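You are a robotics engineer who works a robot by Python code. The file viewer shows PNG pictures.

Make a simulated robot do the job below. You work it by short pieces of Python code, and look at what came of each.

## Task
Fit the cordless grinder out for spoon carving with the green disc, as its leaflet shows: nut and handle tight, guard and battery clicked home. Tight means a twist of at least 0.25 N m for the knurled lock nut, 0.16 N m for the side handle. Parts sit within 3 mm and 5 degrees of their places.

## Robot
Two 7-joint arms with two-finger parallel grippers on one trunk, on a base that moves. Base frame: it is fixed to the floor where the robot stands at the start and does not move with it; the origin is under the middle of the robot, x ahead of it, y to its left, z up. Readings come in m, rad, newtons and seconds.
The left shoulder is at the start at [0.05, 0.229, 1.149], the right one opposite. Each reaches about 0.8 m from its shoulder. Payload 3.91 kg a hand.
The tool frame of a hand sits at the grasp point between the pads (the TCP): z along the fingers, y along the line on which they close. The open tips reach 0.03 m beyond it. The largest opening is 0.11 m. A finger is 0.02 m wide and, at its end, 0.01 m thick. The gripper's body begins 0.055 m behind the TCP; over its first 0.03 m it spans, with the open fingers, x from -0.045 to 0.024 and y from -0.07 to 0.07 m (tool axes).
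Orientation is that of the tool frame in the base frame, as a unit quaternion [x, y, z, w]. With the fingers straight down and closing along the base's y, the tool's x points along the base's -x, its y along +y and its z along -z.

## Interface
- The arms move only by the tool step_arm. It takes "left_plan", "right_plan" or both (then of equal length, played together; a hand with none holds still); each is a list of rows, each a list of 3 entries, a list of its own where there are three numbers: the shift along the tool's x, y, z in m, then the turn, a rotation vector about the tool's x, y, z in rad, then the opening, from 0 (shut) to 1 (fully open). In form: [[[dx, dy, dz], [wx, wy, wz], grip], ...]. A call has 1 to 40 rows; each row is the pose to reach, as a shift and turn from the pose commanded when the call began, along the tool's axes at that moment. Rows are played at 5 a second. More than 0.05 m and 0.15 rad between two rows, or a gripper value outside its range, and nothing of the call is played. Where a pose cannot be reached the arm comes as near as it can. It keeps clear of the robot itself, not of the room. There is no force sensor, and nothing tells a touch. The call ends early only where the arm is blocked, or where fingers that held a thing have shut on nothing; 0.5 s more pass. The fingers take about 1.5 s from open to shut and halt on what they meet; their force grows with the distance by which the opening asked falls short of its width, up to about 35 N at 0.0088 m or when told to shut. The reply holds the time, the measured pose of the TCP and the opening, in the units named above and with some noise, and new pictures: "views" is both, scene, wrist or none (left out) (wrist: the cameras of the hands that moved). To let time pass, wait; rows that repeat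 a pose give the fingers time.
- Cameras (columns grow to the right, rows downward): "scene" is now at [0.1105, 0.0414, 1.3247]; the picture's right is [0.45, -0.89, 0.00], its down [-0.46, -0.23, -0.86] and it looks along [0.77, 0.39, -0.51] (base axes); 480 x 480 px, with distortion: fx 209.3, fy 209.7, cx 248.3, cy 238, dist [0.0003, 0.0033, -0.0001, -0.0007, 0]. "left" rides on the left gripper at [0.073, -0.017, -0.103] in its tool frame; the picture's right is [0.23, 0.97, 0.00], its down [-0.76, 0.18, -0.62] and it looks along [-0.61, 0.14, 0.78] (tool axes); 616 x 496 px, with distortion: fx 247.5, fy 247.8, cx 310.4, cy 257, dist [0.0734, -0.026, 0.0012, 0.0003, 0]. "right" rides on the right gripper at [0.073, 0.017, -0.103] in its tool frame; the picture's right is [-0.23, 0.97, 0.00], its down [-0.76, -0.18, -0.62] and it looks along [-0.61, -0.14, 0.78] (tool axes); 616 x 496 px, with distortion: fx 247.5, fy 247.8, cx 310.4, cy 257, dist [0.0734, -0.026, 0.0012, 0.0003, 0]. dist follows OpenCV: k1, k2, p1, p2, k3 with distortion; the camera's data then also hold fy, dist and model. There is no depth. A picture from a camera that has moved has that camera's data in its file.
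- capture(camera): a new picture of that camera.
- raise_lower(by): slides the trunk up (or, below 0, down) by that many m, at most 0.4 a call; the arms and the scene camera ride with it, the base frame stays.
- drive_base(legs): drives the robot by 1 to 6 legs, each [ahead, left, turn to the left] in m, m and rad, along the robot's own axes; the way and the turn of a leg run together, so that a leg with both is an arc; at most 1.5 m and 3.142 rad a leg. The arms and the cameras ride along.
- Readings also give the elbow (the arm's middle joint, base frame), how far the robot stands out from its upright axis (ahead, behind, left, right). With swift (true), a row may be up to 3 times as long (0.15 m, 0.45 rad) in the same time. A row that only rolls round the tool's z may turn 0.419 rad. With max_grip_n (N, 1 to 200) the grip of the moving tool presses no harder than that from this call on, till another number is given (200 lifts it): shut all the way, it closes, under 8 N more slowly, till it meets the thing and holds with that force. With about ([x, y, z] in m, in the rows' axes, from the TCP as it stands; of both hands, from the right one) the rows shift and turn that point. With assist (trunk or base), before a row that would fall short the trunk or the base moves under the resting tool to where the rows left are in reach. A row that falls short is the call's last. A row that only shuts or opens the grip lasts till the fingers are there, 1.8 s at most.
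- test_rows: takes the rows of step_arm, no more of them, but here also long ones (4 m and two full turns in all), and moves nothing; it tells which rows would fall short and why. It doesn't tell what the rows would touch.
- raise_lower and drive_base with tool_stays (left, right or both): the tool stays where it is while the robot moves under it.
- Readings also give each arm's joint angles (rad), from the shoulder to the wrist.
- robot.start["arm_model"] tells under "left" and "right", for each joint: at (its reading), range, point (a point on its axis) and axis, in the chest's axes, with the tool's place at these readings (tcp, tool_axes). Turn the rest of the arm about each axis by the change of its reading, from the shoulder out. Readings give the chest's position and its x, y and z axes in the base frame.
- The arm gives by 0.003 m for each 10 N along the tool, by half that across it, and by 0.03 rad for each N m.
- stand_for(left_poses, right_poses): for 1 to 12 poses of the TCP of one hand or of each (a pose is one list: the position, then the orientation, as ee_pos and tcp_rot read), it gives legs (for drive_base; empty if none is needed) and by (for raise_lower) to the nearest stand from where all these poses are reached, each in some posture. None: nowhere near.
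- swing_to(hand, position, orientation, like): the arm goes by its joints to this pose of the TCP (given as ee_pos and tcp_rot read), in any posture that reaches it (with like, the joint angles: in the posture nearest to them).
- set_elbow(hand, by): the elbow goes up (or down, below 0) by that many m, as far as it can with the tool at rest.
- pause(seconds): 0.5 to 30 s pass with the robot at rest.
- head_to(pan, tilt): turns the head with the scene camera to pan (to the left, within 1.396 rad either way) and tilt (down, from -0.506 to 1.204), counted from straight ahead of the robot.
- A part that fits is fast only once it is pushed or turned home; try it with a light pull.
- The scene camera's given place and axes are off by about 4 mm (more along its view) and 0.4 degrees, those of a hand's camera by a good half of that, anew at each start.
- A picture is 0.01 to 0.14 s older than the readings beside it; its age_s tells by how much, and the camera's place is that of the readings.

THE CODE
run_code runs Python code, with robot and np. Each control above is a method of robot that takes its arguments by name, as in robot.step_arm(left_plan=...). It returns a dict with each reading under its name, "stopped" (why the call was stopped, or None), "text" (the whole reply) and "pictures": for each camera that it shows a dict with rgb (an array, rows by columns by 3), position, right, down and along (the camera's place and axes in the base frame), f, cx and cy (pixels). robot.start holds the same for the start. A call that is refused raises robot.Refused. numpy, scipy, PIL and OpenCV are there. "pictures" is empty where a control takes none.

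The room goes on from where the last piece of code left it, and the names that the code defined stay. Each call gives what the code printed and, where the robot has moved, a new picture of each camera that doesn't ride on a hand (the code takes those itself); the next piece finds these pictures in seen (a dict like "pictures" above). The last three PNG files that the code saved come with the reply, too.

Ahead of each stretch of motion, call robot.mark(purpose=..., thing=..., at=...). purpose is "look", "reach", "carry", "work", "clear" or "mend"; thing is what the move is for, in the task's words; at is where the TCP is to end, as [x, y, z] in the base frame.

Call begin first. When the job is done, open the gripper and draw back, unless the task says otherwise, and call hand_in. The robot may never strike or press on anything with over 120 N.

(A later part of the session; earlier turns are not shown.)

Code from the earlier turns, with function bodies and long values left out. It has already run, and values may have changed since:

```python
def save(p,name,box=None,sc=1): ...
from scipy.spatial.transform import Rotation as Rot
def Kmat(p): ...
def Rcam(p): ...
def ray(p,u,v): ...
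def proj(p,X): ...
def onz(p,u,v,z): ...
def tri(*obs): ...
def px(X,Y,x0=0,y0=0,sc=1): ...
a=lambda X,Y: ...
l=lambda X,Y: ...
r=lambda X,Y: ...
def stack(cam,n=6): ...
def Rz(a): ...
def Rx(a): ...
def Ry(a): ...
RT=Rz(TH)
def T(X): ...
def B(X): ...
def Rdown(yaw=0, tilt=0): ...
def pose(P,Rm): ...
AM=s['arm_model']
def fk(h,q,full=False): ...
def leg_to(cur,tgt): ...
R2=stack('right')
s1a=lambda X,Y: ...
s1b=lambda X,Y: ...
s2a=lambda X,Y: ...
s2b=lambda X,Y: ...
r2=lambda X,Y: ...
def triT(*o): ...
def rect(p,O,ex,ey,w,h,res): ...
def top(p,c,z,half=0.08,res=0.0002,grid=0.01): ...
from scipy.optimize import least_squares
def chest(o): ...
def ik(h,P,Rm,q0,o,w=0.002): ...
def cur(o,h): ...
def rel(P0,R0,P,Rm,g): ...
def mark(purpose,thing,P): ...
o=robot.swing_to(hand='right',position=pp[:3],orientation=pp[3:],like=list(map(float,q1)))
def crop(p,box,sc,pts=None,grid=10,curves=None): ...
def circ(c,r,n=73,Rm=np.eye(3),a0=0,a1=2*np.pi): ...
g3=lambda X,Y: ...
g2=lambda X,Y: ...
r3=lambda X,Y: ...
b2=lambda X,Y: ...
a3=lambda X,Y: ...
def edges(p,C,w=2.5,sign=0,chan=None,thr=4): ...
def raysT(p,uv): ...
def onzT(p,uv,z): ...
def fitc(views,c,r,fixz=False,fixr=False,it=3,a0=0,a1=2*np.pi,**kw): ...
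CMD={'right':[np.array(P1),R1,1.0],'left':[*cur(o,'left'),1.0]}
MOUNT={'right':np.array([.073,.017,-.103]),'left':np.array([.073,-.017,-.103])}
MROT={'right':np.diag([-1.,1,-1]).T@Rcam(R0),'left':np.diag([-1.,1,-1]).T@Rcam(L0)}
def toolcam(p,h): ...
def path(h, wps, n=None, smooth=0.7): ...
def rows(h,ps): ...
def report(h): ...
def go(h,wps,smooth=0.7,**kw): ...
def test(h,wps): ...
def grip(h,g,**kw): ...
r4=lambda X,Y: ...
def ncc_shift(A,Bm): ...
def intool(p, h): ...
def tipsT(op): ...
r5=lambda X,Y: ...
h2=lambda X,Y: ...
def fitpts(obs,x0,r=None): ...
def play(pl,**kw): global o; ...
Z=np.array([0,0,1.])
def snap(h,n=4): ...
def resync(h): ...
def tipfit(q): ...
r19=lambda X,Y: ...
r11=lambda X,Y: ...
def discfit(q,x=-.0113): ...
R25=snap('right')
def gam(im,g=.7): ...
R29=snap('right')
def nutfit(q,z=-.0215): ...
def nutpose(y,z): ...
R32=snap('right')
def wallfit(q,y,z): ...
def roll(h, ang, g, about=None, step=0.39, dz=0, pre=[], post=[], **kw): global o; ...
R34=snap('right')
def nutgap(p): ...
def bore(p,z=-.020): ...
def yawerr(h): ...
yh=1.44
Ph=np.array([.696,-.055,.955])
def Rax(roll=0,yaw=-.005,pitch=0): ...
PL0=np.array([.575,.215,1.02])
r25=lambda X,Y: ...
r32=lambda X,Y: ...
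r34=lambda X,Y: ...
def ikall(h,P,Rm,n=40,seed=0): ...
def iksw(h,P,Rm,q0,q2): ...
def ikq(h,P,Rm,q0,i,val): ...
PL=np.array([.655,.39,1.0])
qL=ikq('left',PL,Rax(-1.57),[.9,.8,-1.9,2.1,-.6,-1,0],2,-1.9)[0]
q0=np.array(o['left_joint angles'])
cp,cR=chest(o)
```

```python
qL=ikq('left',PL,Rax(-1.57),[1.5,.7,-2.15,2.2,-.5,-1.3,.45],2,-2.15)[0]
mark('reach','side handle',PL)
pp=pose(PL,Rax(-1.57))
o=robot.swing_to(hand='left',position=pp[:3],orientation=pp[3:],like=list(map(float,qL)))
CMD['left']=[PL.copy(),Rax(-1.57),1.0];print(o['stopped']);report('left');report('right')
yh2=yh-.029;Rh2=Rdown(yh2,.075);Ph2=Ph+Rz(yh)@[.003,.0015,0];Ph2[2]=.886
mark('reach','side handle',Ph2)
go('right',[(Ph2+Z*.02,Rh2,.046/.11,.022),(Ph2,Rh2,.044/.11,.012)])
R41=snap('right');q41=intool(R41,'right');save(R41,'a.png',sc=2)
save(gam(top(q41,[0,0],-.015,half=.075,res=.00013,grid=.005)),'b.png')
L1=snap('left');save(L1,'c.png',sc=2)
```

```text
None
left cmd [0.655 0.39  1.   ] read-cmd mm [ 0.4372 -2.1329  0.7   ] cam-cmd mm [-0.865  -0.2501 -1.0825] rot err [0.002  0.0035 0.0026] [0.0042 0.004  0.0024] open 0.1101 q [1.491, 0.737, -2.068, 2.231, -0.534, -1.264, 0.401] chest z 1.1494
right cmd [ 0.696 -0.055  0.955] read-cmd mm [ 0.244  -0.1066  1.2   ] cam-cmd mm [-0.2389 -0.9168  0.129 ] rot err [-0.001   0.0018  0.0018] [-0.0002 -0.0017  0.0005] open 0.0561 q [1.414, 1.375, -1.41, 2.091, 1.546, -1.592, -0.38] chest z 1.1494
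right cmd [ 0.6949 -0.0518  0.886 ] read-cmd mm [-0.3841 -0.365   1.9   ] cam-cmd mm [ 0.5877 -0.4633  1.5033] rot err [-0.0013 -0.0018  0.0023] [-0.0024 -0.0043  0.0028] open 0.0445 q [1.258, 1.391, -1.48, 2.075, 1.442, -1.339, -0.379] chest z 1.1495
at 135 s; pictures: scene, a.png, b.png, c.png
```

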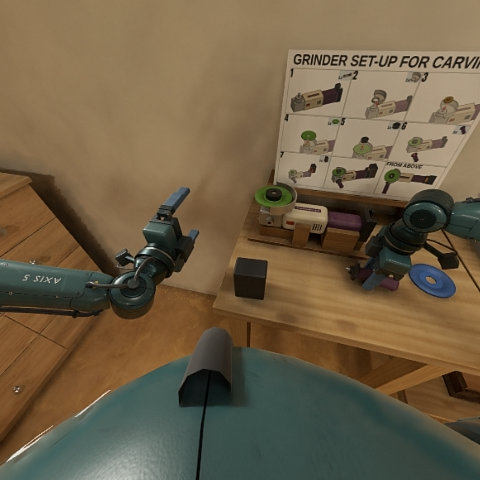

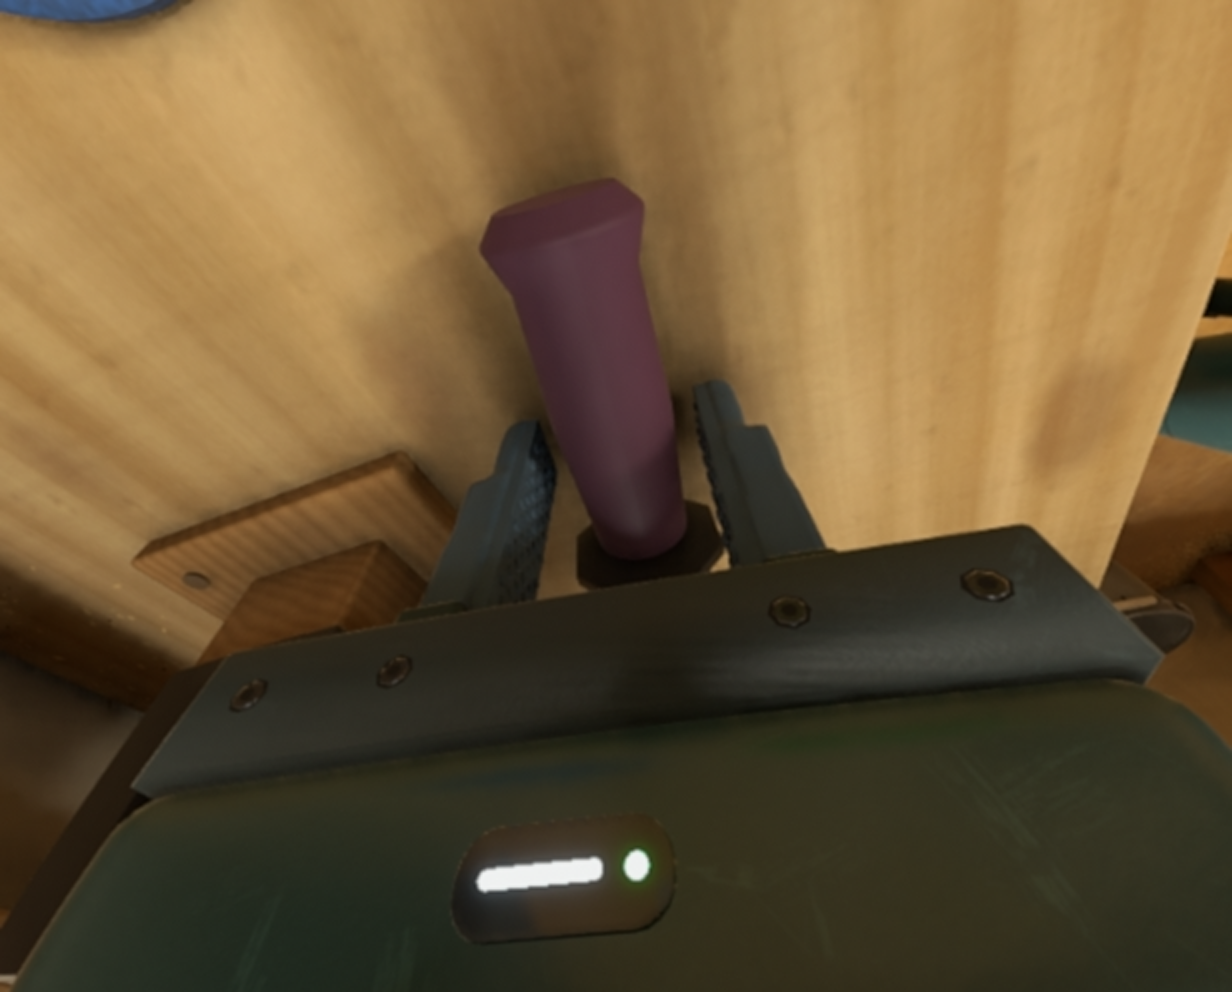

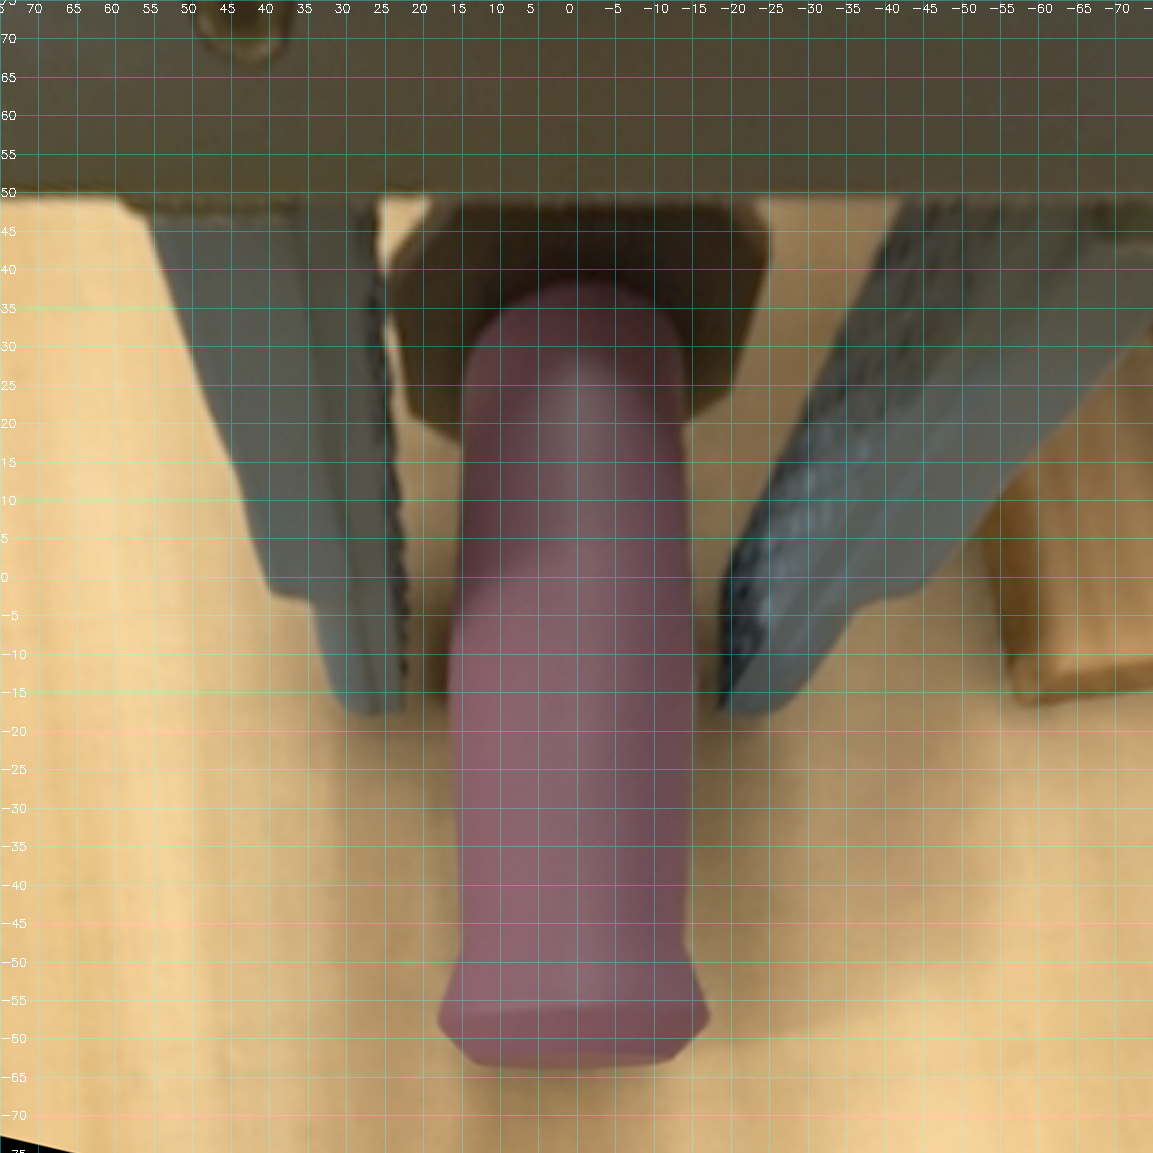

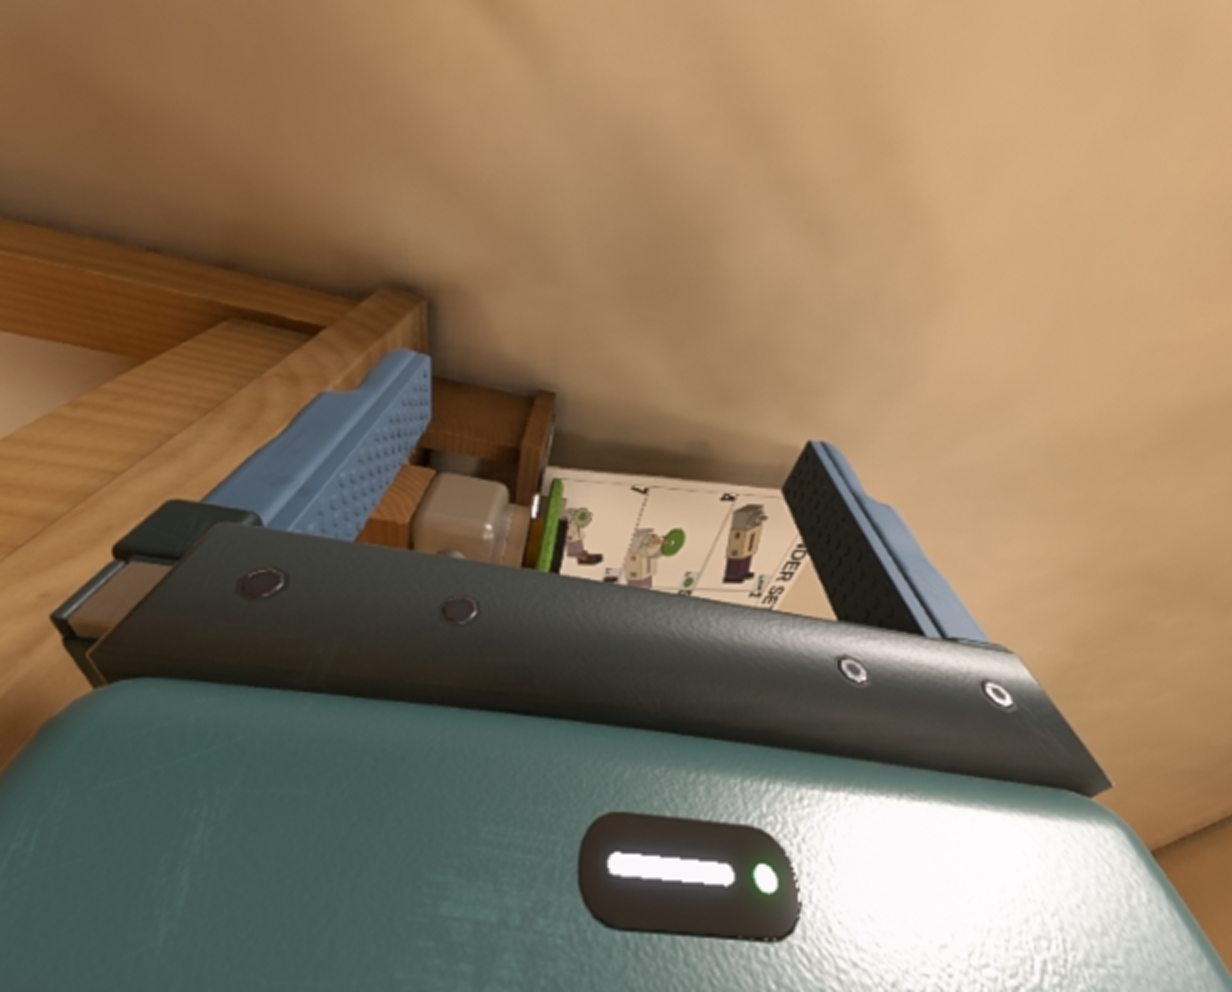

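```python
grip('right',0,max_grip_n=25)
Rr=Rdown(-.005);PR=PL+Rz(-.005)@[.050,0,.0165]
wp=[(Ph2+Z*.04,Rh2,0,.022),([.68,.05,1.02],Rdown(.9),0,.04),([.68,.26,1.03],Rr,0,.04),(PR+[-.002,-.06,0],Rr,0,.035),(PR,Rr,0,.02)]
pr=path('right',wp,smooth=1);pl=[(PL,Rax(-1.57),max(.58,1-.04*(i+1))) for i in range(len(pr))]
t=robot.test_rows(right_plan=rows('right',pr),left_plan=rows('left',pl));print(len(pr),t['text'])
if 'every row' in t['text'] and .026<o['right_opening']<.034:
    mark('carry','side handle',PR)
    play({'right':pr,'left':pl})
    R42=snap('right');L2=snap('left');save(R42,'a.png',sc=2);save(L2,'b.png',sc=2)
```

```text
right cmd [ 0.6949 -0.0518  0.886 ] read-cmd mm [-0.5172 -0.4128  1.8   ] cam-cmd mm [ 0.4697 -0.5024  1.4148] rot err [-0.0013 -0.0018  0.0023] [-0.0023 -0.0044  0.0027] open 0.0274 q [1.258, 1.391, -1.48, 2.075, 1.442, -1.337, -0.379] chest z 1.1495
20 every row is in reach
right cmd [0.705  0.3898 1.0165] read-cmd mm [-0.8454 -0.0596 -1.5   ] cam-cmd mm [-0.2624  0.2796 -0.0713] rot err [-0.0004 -0.002   0.0026] [-0.0012 -0.0001  0.0029] open 0.0274 q [1.656, -0.106, -1.501, 0.911, 1.6, -1.672, 1.37] chest z 1.1492
left cmd [0.655 0.39  1.   ] read-cmd mm [ 0.8843 -2.1223  0.8   ] cam-cmd mm [-0.0487 -0.5612 -0.3366] rot err [-0.0004  0.002   0.0026] [0.0005 0.0024 0.0033] open 0.0632 q [1.487, 0.738, -2.061, 2.232, -0.532, -1.264, 0.401] chest z 1.1492
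at 141 s; pictures: scene, a.png, b.png
```

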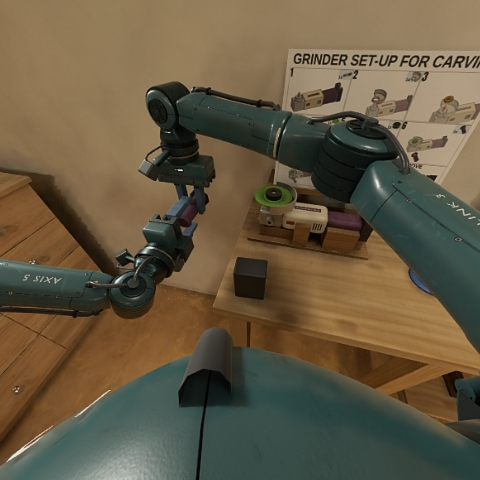

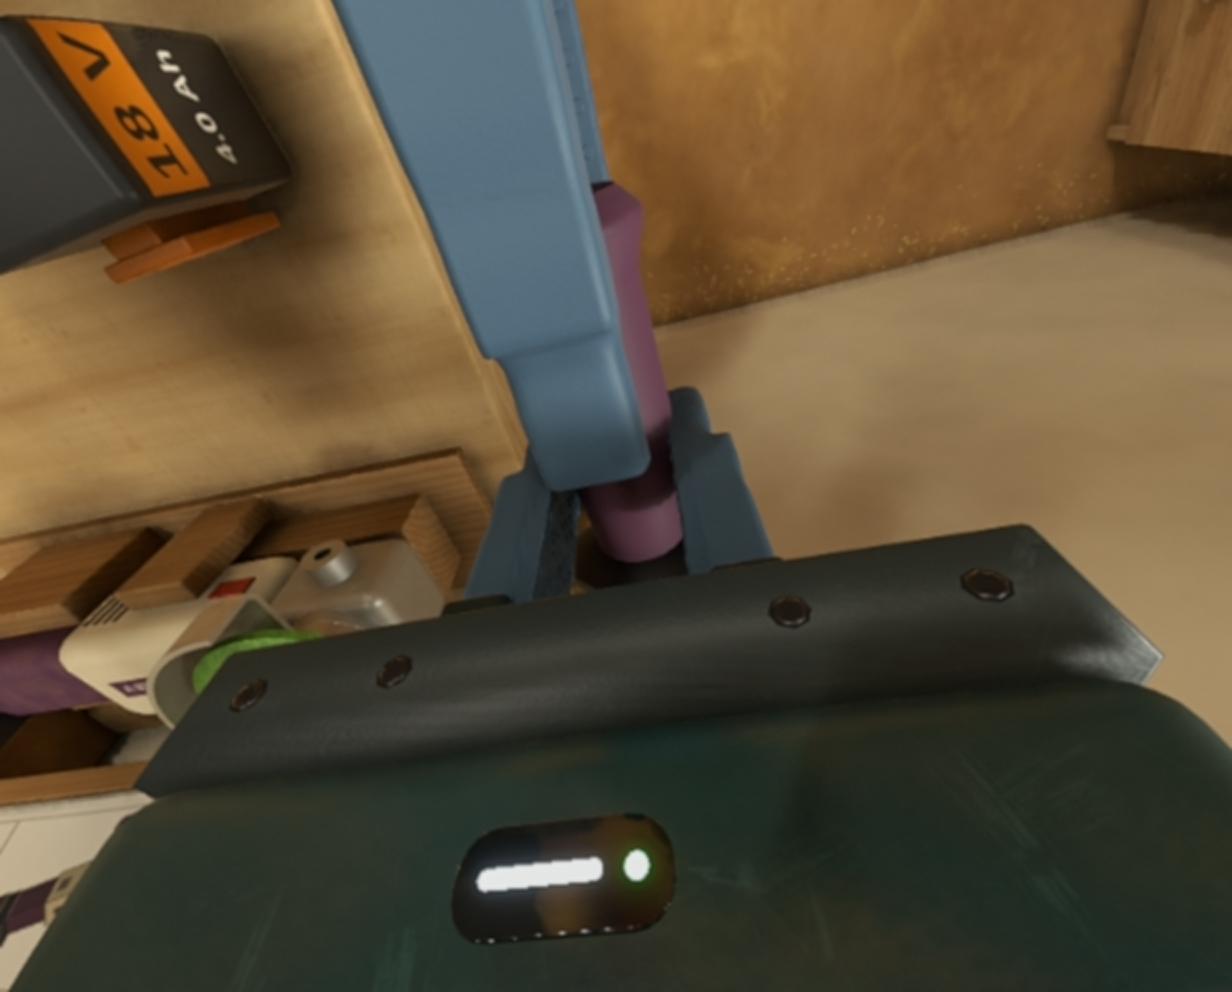

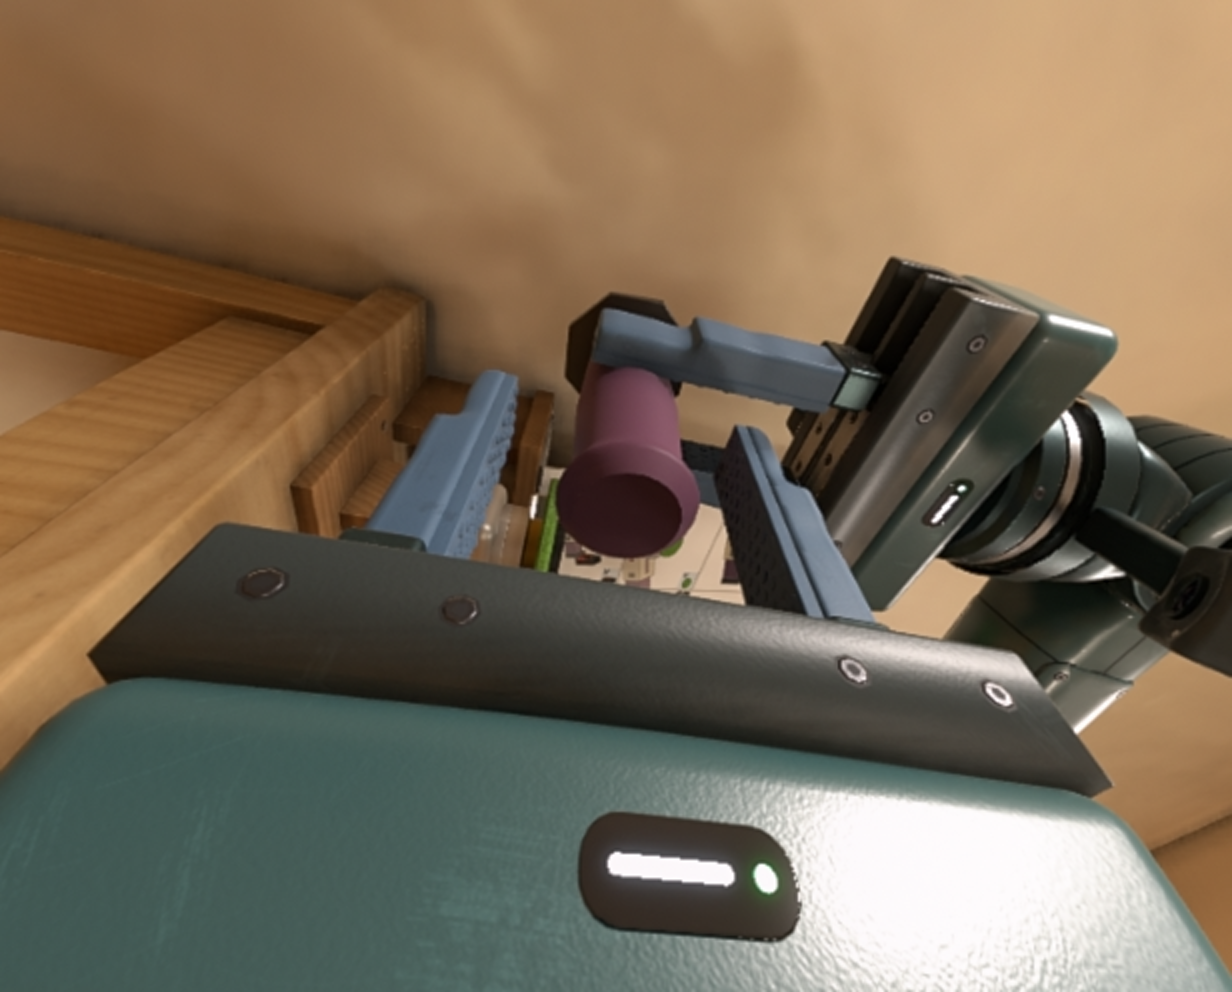

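```python
qL2=intool(L2,'left')
print('knob',fitc([qL2],[0,0,.005],.0175,fixr=True,sign=0,w=3,a0=-1.5,a1=1.5),fitc([qL2],[0,0,.005],.0175,fixz=True,sign=0,w=3,a0=-1.5,a1=1.5),'end',fitc([qL2],[0,0,.010],.0125,fixz=True,sign=0,w=3,thr=2))
save(np.hstack([gam(top(qL2,[0,0],z,half=.045,res=.00013,grid=.005)) for z in(-.03,-.085)]),'a.png')
save(np.hstack([gam(top(qL2,[0,0],.010,half=.045,res=.00013,grid=.005)),gam(top(intool(R29,'right'),[0,0],-.03,half=.045,res=.00013,grid=.005))]),'b.png')
r42=lambda X,Y:(R42,*px(X,Y,sc=2))
save(crop(R42,(140,255,200,305),16),'c.png')
```

```text
knob (array([-0.0015,  0.0012,  0.0071]), 0.0175, 0.069, 83) (array([0.    , 0.0016, 0.005 ]), 0.01787, 0.07, 83) end (array([0.0002, 0.0014, 0.01  ]), 0.01322, 0.096, 85)
at 141 s; pictures: a.png, b.png, c.png
```

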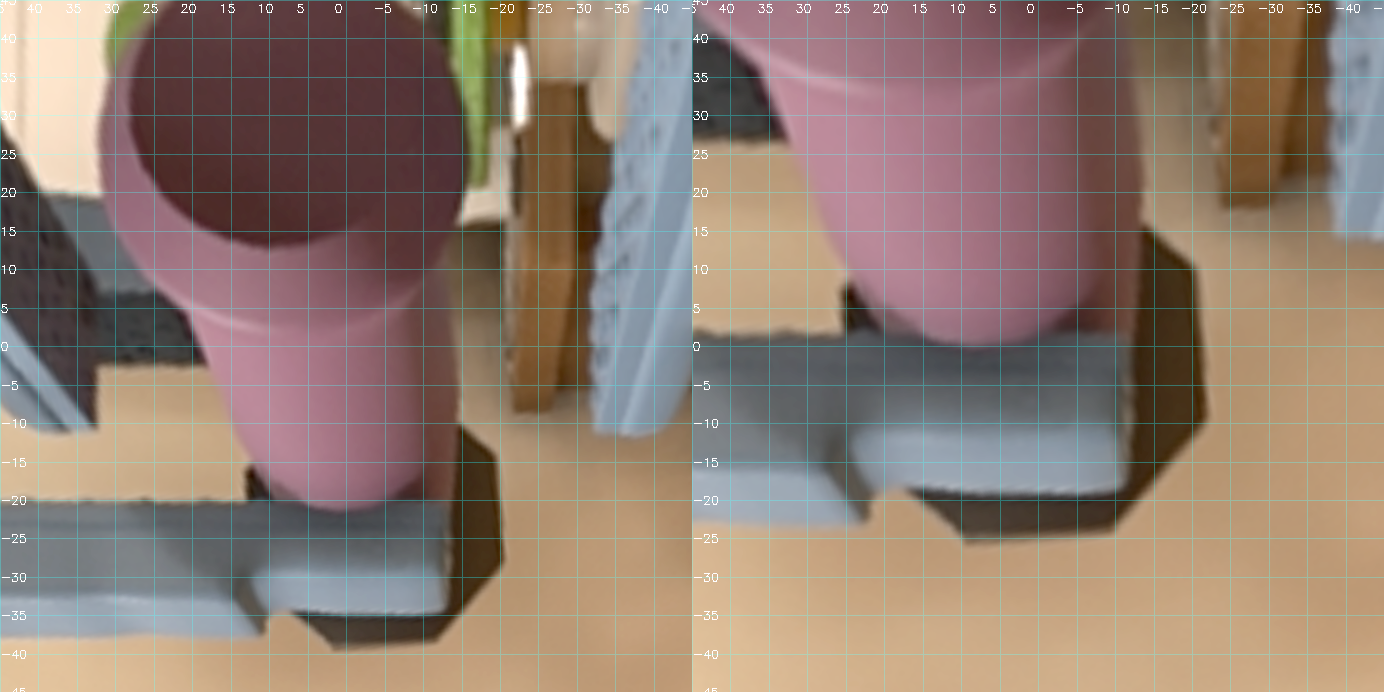

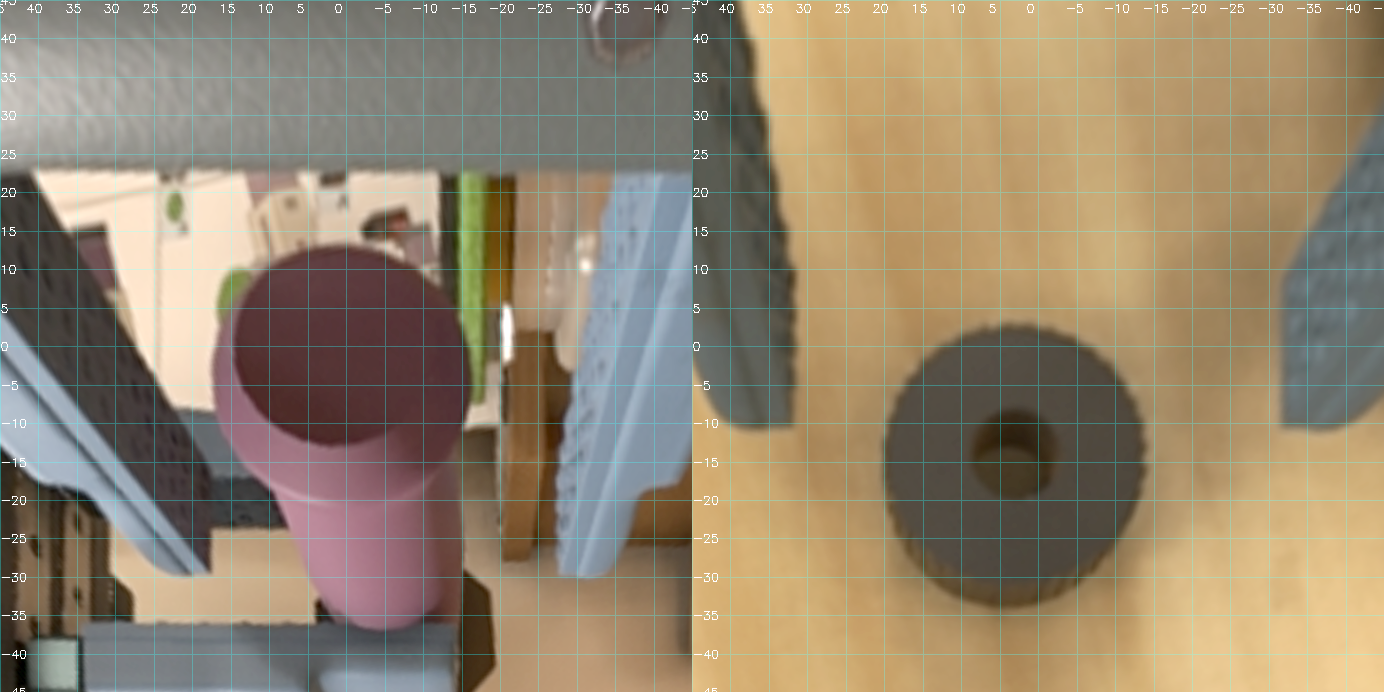

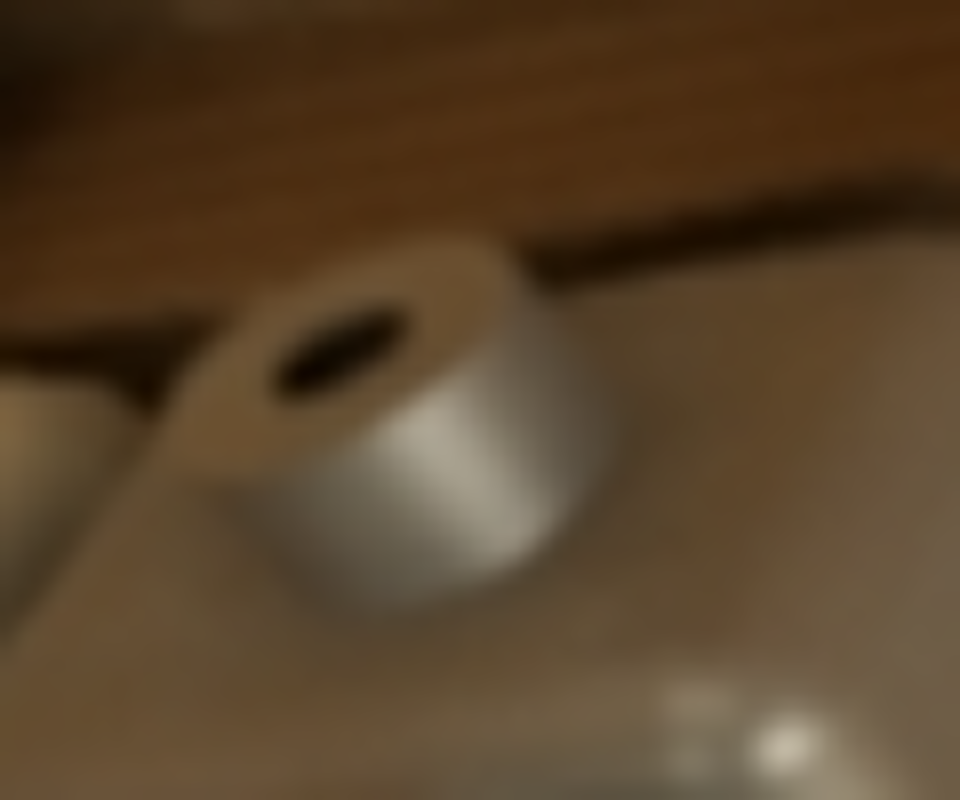

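```python
PL2=PL+[0,-.0005,.0015]
mark('reach','side handle',PL2)
play({'left':[(PL2,Rax(-1.57),.42),(PL2,Rax(-1.57),0)]},max_grip_n=32)
L3=snap('left');qL3=intool(L3,'left');report('right')
print('knob',fitc([qL3],[0,0,.005],.0175,fixz=True,sign=0,w=3,a0=-1.5,a1=1.5),'end',fitc([qL3],[0,0,.010],.0125,fixz=True,sign=0,w=3,thr=2))
save(crop(L3,(220,120,440,320),5),'a.png')
```

```text
left cmd [0.655  0.3895 1.0015] read-cmd mm [0.3365 0.7356 0.7   ] cam-cmd mm [-0.0261  0.6813 -1.6924] rot err [-0.0004  0.002   0.0026] [-0.0003  0.0035  0.003 ] open 0.0337 q [1.489, 0.74, -2.059, 2.236, -0.529, -1.264, 0.398] chest z 1.1492
right cmd [0.705  0.3898 1.0165] read-cmd mm [-0.707  -0.2353 -1.5   ] cam-cmd mm [-0.169   0.0339 -0.0764] rot err [-0.0004 -0.002   0.0026] [-0.0007 -0.0002  0.0025] open 0.0274 q [1.656, -0.105, -1.501, 0.913, 1.6, -1.67, 1.37] chest z 1.1492
knob (array([-0.0002,  0.0003,  0.005 ]), 0.01745, 0.106, 82) end (array([-0.0003,  0.0001,  0.01  ]), 0.01318, 0.101, 89)
at 142 s; pictures: scene, a.png
```

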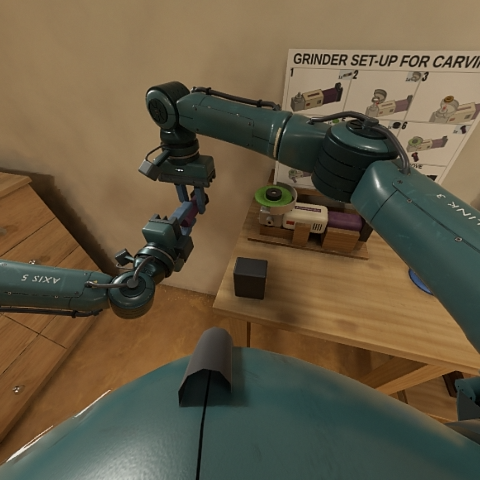

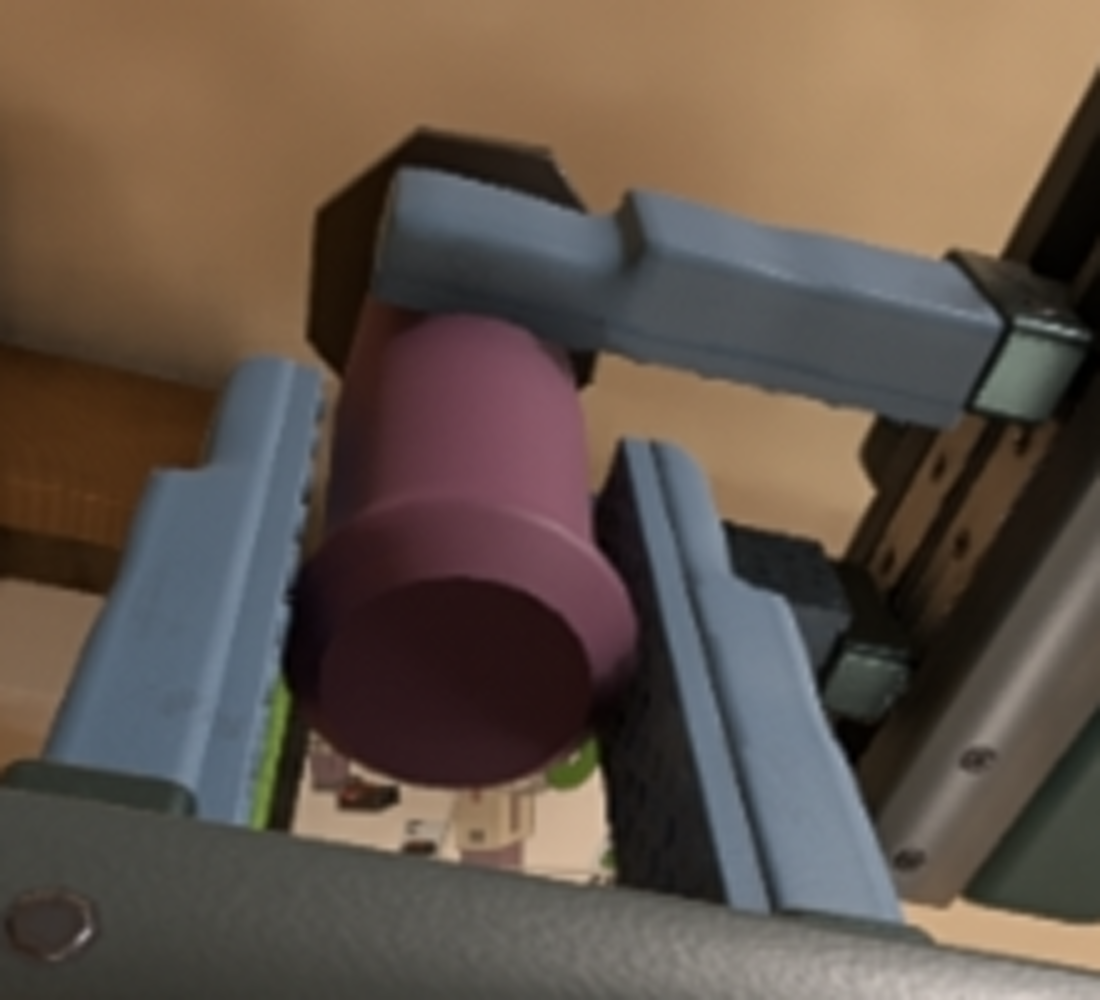

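```python
mark('clear','side handle',PR+Z*.055)
grip('right',.046/.11)
L4=snap('left');qL4=intool(L4,'left')
c=fitc([qL4],[0,0,.010],.0125,fixz=True,sign=0,w=3,thr=2);print(c)
save(np.hstack([gam(top(q,[0,0],-.085,half=.045,res=.00013,grid=.005)) for q in(qL3,qL4)]),'a.png')
print('hole',triT((R42,*px(342,352,140,255,16)),a3(374,458),h2(425,246)),triT((R42,*px(342,352,140,255,16)),a3(374,458)))
save(np.hstack([top(q,[.61,.23],.937,half=.055,res=.00016,grid=.005) for q in(R2,R34)]),'b.png')
```

```text
right cmd [0.705  0.3898 1.0165] read-cmd mm [-0.707  -0.2353 -1.5   ] cam-cmd mm [-0.1654  0.0315 -0.0734] rot err [-0.0004 -0.002   0.0026] [-0.0008 -0.0002  0.0026] open 0.0464 q [1.656, -0.105, -1.501, 0.913, 1.6, -1.672, 1.37] chest z 1.1492
(array([-0.0003,  0.0001,  0.01  ]), 0.01316, 0.096, 89)
hole (array([0.773 , 0.2135, 0.9257]), array([0.0011, 0.0007, 0.0004])) (array([0.7729, 0.2136, 0.9256]), array([0.0009, 0.0009]))
at 143 s; pictures: scene, a.png, b.png
```

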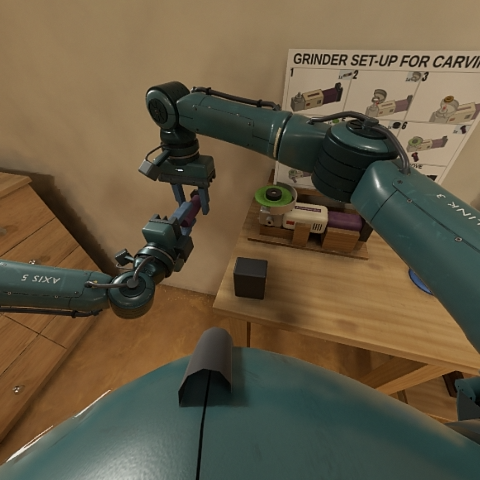

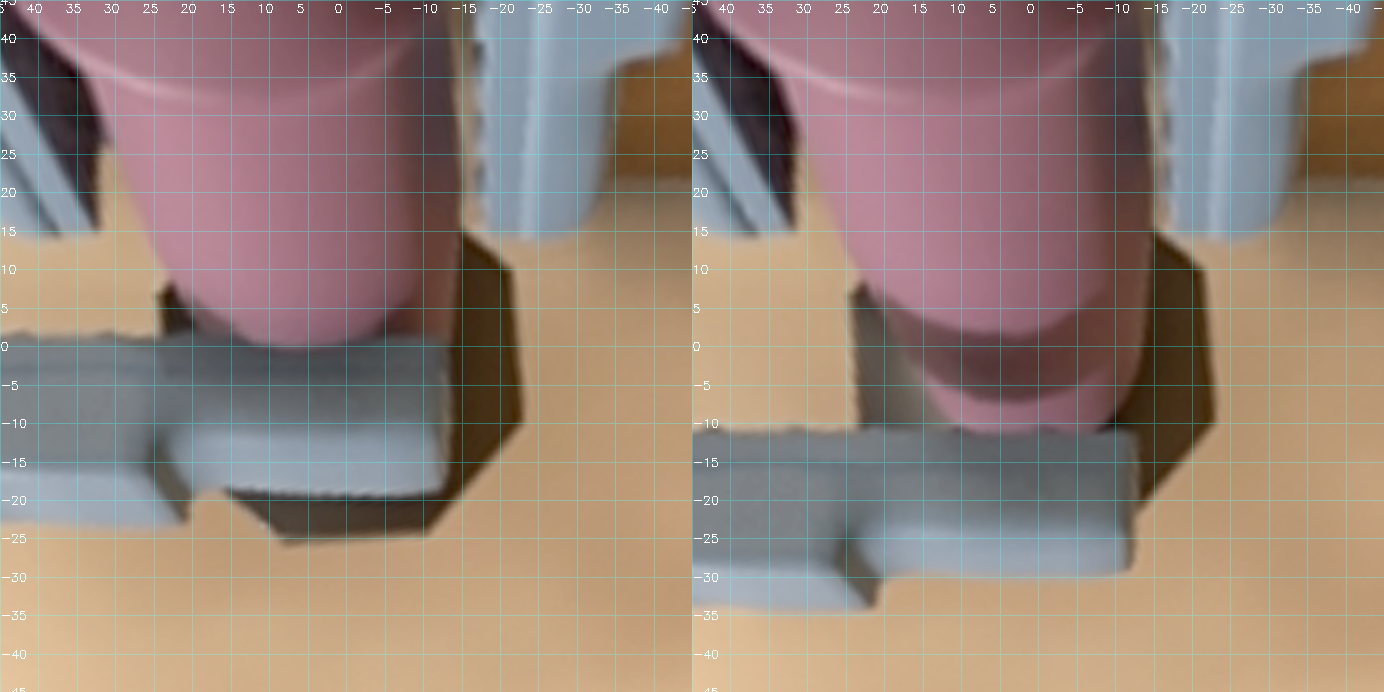

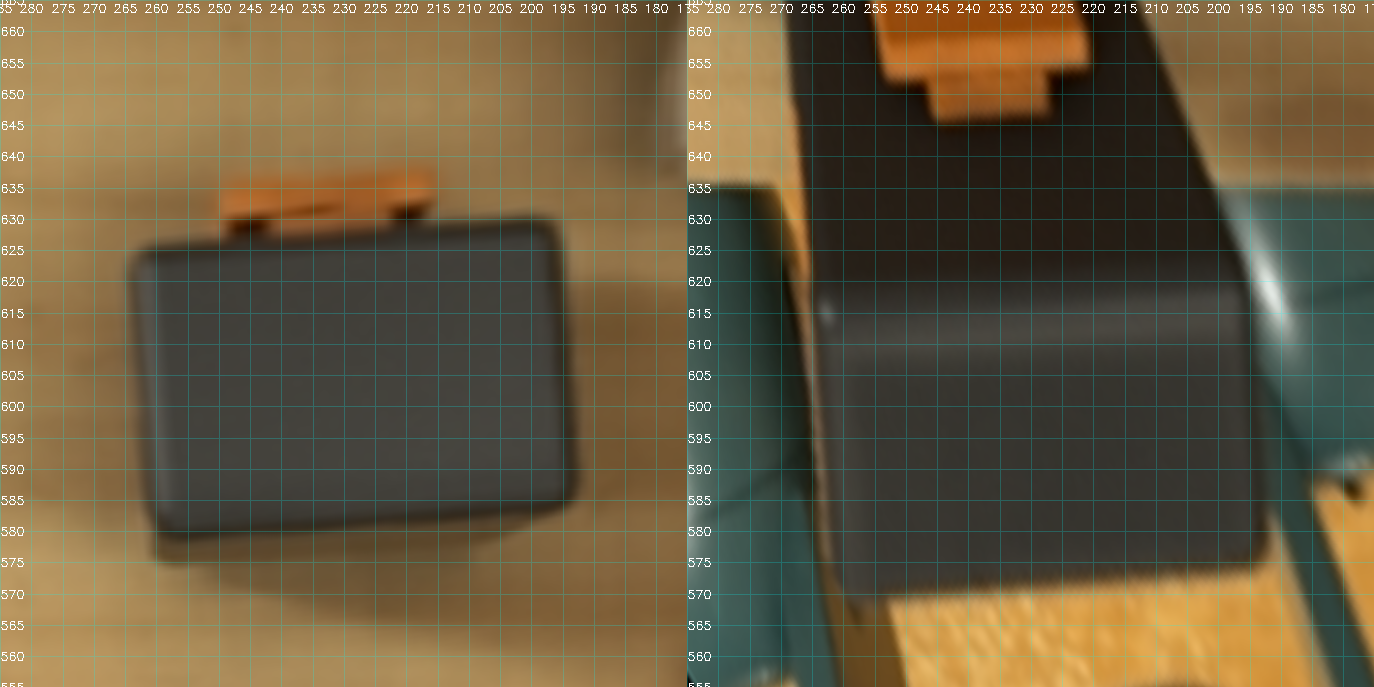

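```python
yb=.075;Rb=Rdown(yb);Cb=np.array([.6055,.229,0]);Pb=Cb+Rz(yb)@[.007,0,0]
wp=[(PR+Z*.055,Rr,.05/.11,.022),([.68,.27,1.065],Rr,.08/.11,.04),(Pb+[.005,0,1.04],Rb,.086/.11,.035),(Pb+Z*.995,Rb,.086/.11,.025)]
pr=path('right',wp,smooth=.9);t=robot.test_rows(right_plan=rows('right',pr));print(t['text'])
if 'every row' in t['text']:
    mark('reach','battery',Pb+Z*.94)
    play({'right':pr})
    R43=snap('right');q43=intool(R43,'right');save(R43,'a.png',sc=2)
    save(gam(top(q43,[-.01,0],.944-.995,half=.06,res=.00013,grid=.005)),'b.png')
    L5=snap('left');save(crop(L5,(220,120,440,320),5),'c.png')
```

```text
every row is in reach
right cmd [0.6125 0.2295 0.995 ] read-cmd mm [-0.2919 -0.904   0.2   ] cam-cmd mm [-0.3544  0.3315 -0.1545] rot err [ 0.0043  0.0012 -0.0032] [ 0.0018  0.0005 -0.0016] open 0.0859 q [1.602, 0.457, -1.473, 1.925, 1.634, -1.662, 1.745] chest z 1.1453
at 146 s; pictures: scene, a.png, b.png, c.png
```

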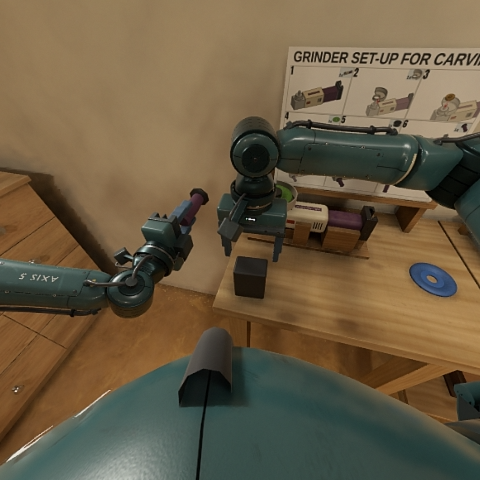

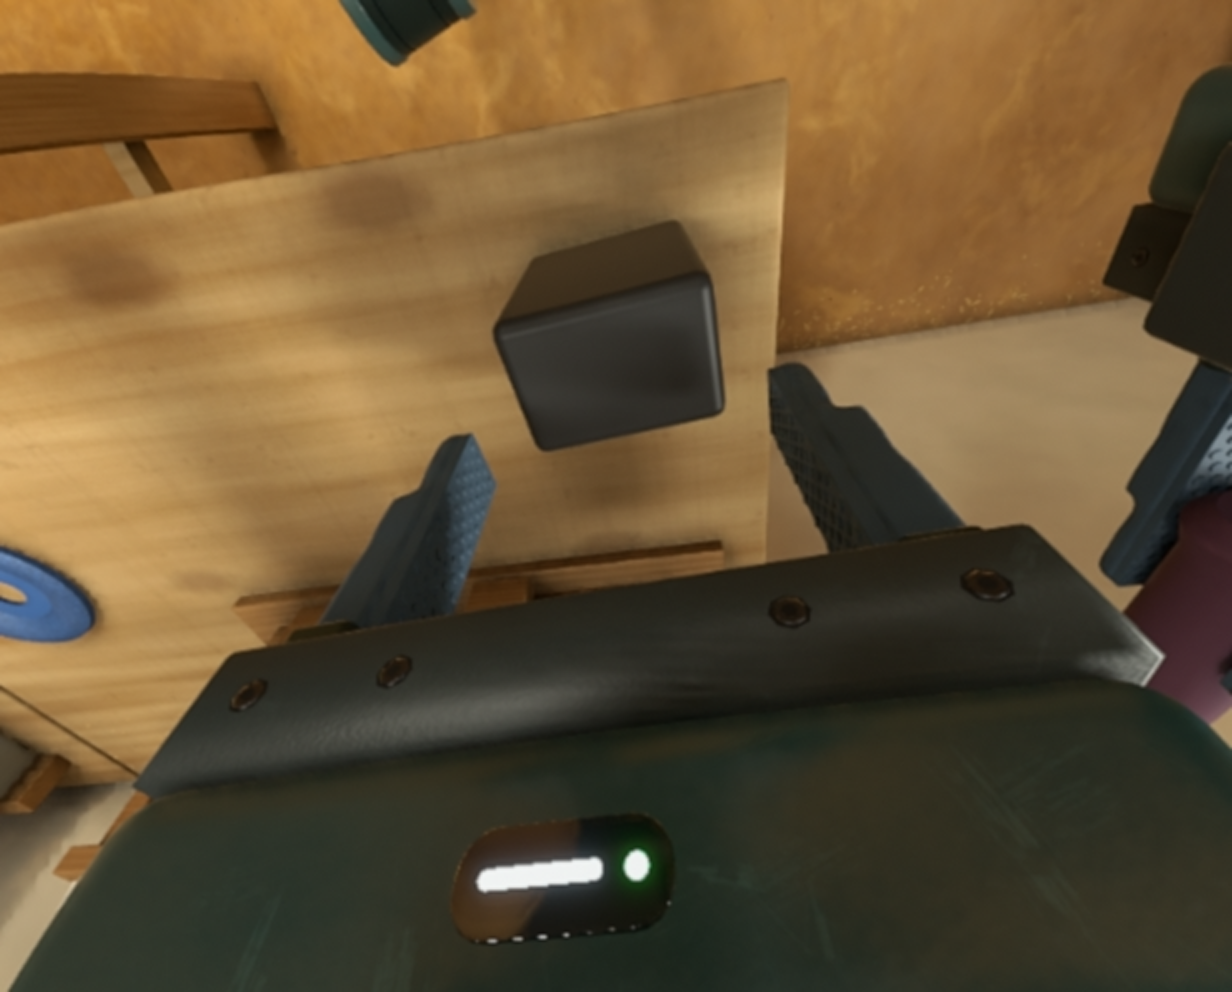

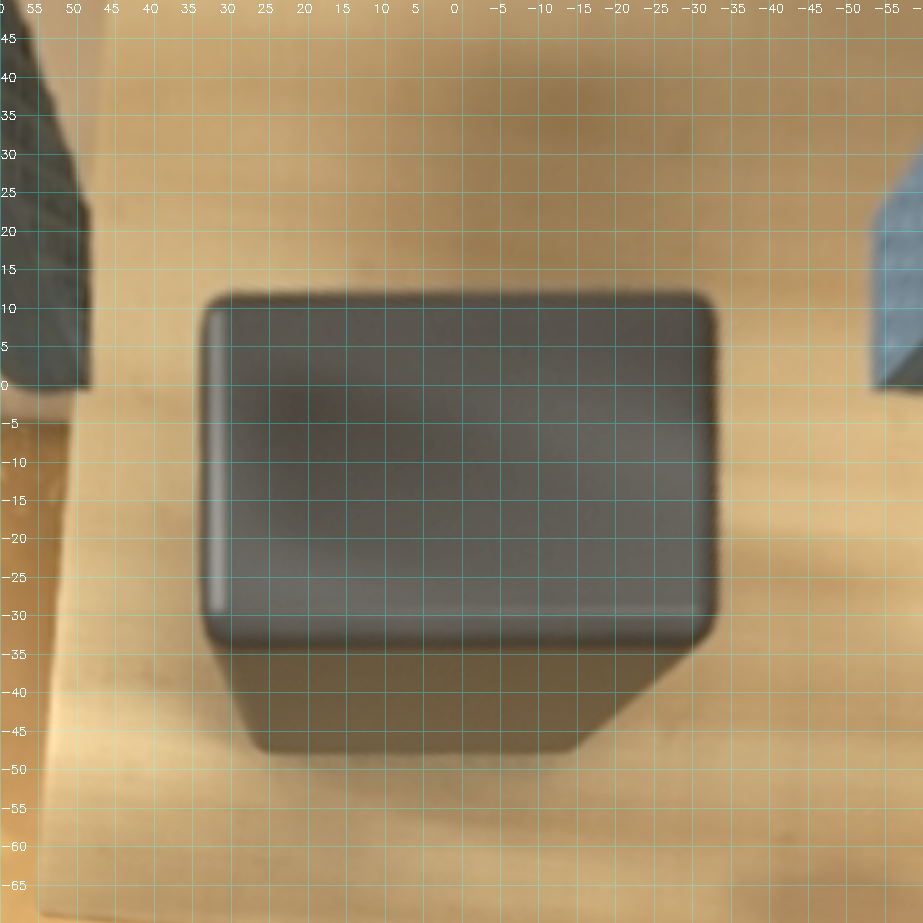

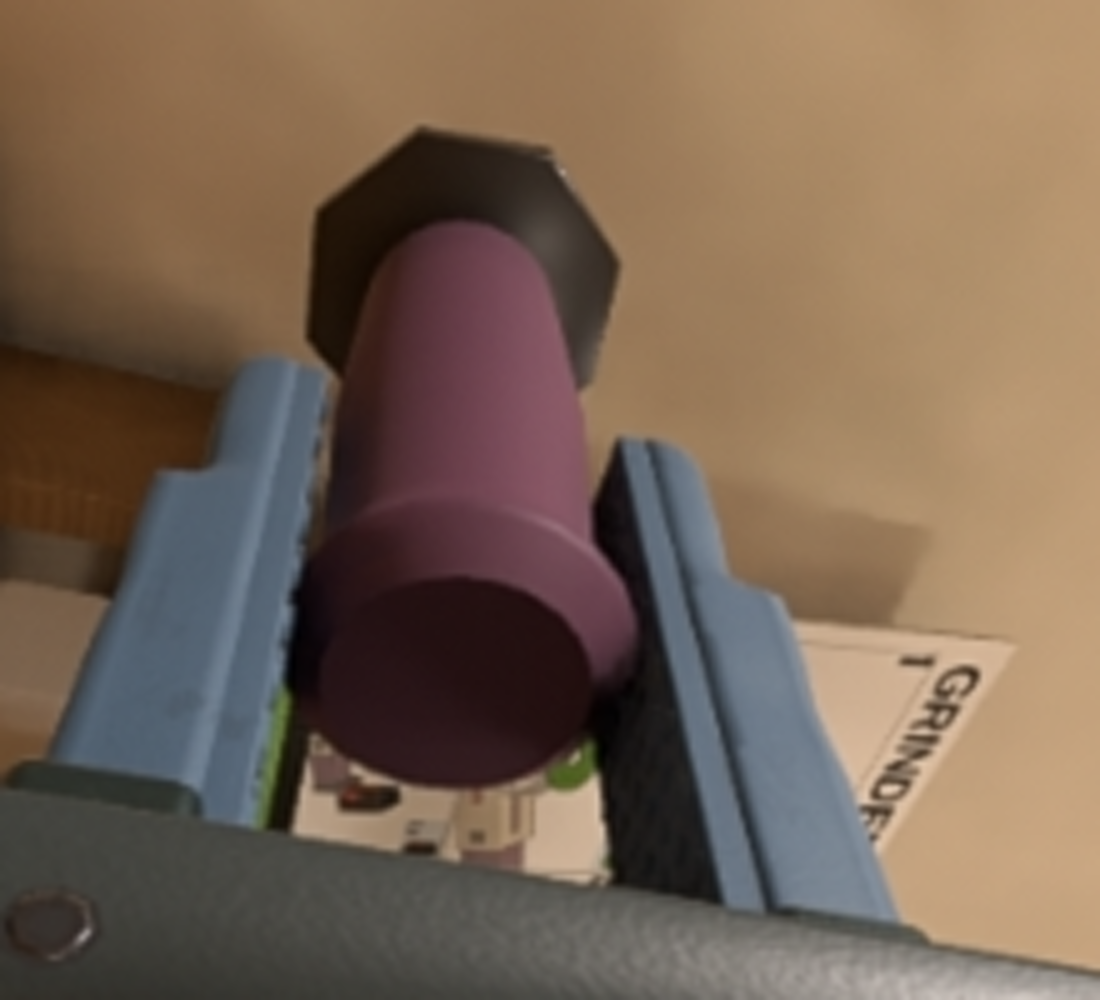

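```python
def camat(P,Rm,h):
    q=dict(R43 if h=='right' else L5);q['position']=B(np.array(P)+Rm@MOUNT[h]);q['right'],q['down'],q['along']=(RT@Rm@MROT[h]).T;return q
PW=np.array([.715,.01,.995]);RW=Rdown(.25);HOLE=np.array([.7742,.2142,.9255])
print(proj(camat(PW,RW,'right'),B([HOLE,HOLE-[.11,0,0]])))
Pb2=Pb+Z*.937
go('right',[(Pb2,Rb,.08/.11,.02)])
R44=snap('right');q44=intool(R44,'right')
im=top(q44,[-.01,0],.944-.937,half=.06,res=.0005,grid=0).astype(float);blue=(im[...,2]/im[...,0].clip(1)>.85)&(im.mean(2)<90)
col=np.where(blue[:,110:130].mean(1)>.7)[0];print('battery x range',50-col.min()*.5,50-col.max()*.5)
save(gam(top(q44,[-.01,0],.944-.937,half=.06,res=.00013,grid=.005)),'b.png')
if abs(50-col.max()*.5+33)<4:
    grip('right',0,max_grip_n=200)
    if .064<o['right_opening']<.07:
        mark('carry','battery',PW)
        go('right',[(Pb2+[.002,-.003,.04],Rb,0,.02),(PW,RW,0,.04)],smooth=1)
        R45=snap('right');save(R45,'a.png',sc=2)
```

```text
[[547.1619 257.9797]
 [655.6017 113.8327]]
right cmd [0.6125 0.2295 0.937 ] read-cmd mm [-1.7821 -0.313   0.6   ] cam-cmd mm [-0.6404 -0.7492 -0.8535] rot err [ 0.0023  0.0016 -0.0032] [-0.0005  0.0035 -0.0009] open 0.0803 q [1.497, 0.459, -1.55, 1.93, 1.506, -1.581, 1.744] chest z 1.1453
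battery x range -27.0 -29.5
right cmd [0.6125 0.2295 0.937 ] read-cmd mm [-1.6916 -0.3556  0.7   ] cam-cmd mm [-0.583  -0.744  -0.8333] rot err [ 0.      0.     -0.0013] [-0.0012  0.0034 -0.0011] open 0.0699 q [1.499, 0.459, -1.55, 1.93, 1.506, -1.583, 1.744] chest z 1.1453
right cmd [0.715 0.01  0.995] read-cmd mm [-1.9851  1.2725  0.2   ] cam-cmd mm [-2.0512  0.8207 -0.4236] rot err [-0.0022 -0.0018 -0.0029] [-0.0029 -0.0011 -0.0025] open 0.0699 q [1.557, 1.143, -1.419, 1.991, 1.62, -1.702, 0.949] chest z 1.1448
at 151 s; pictures: scene, b.png, a.png
```

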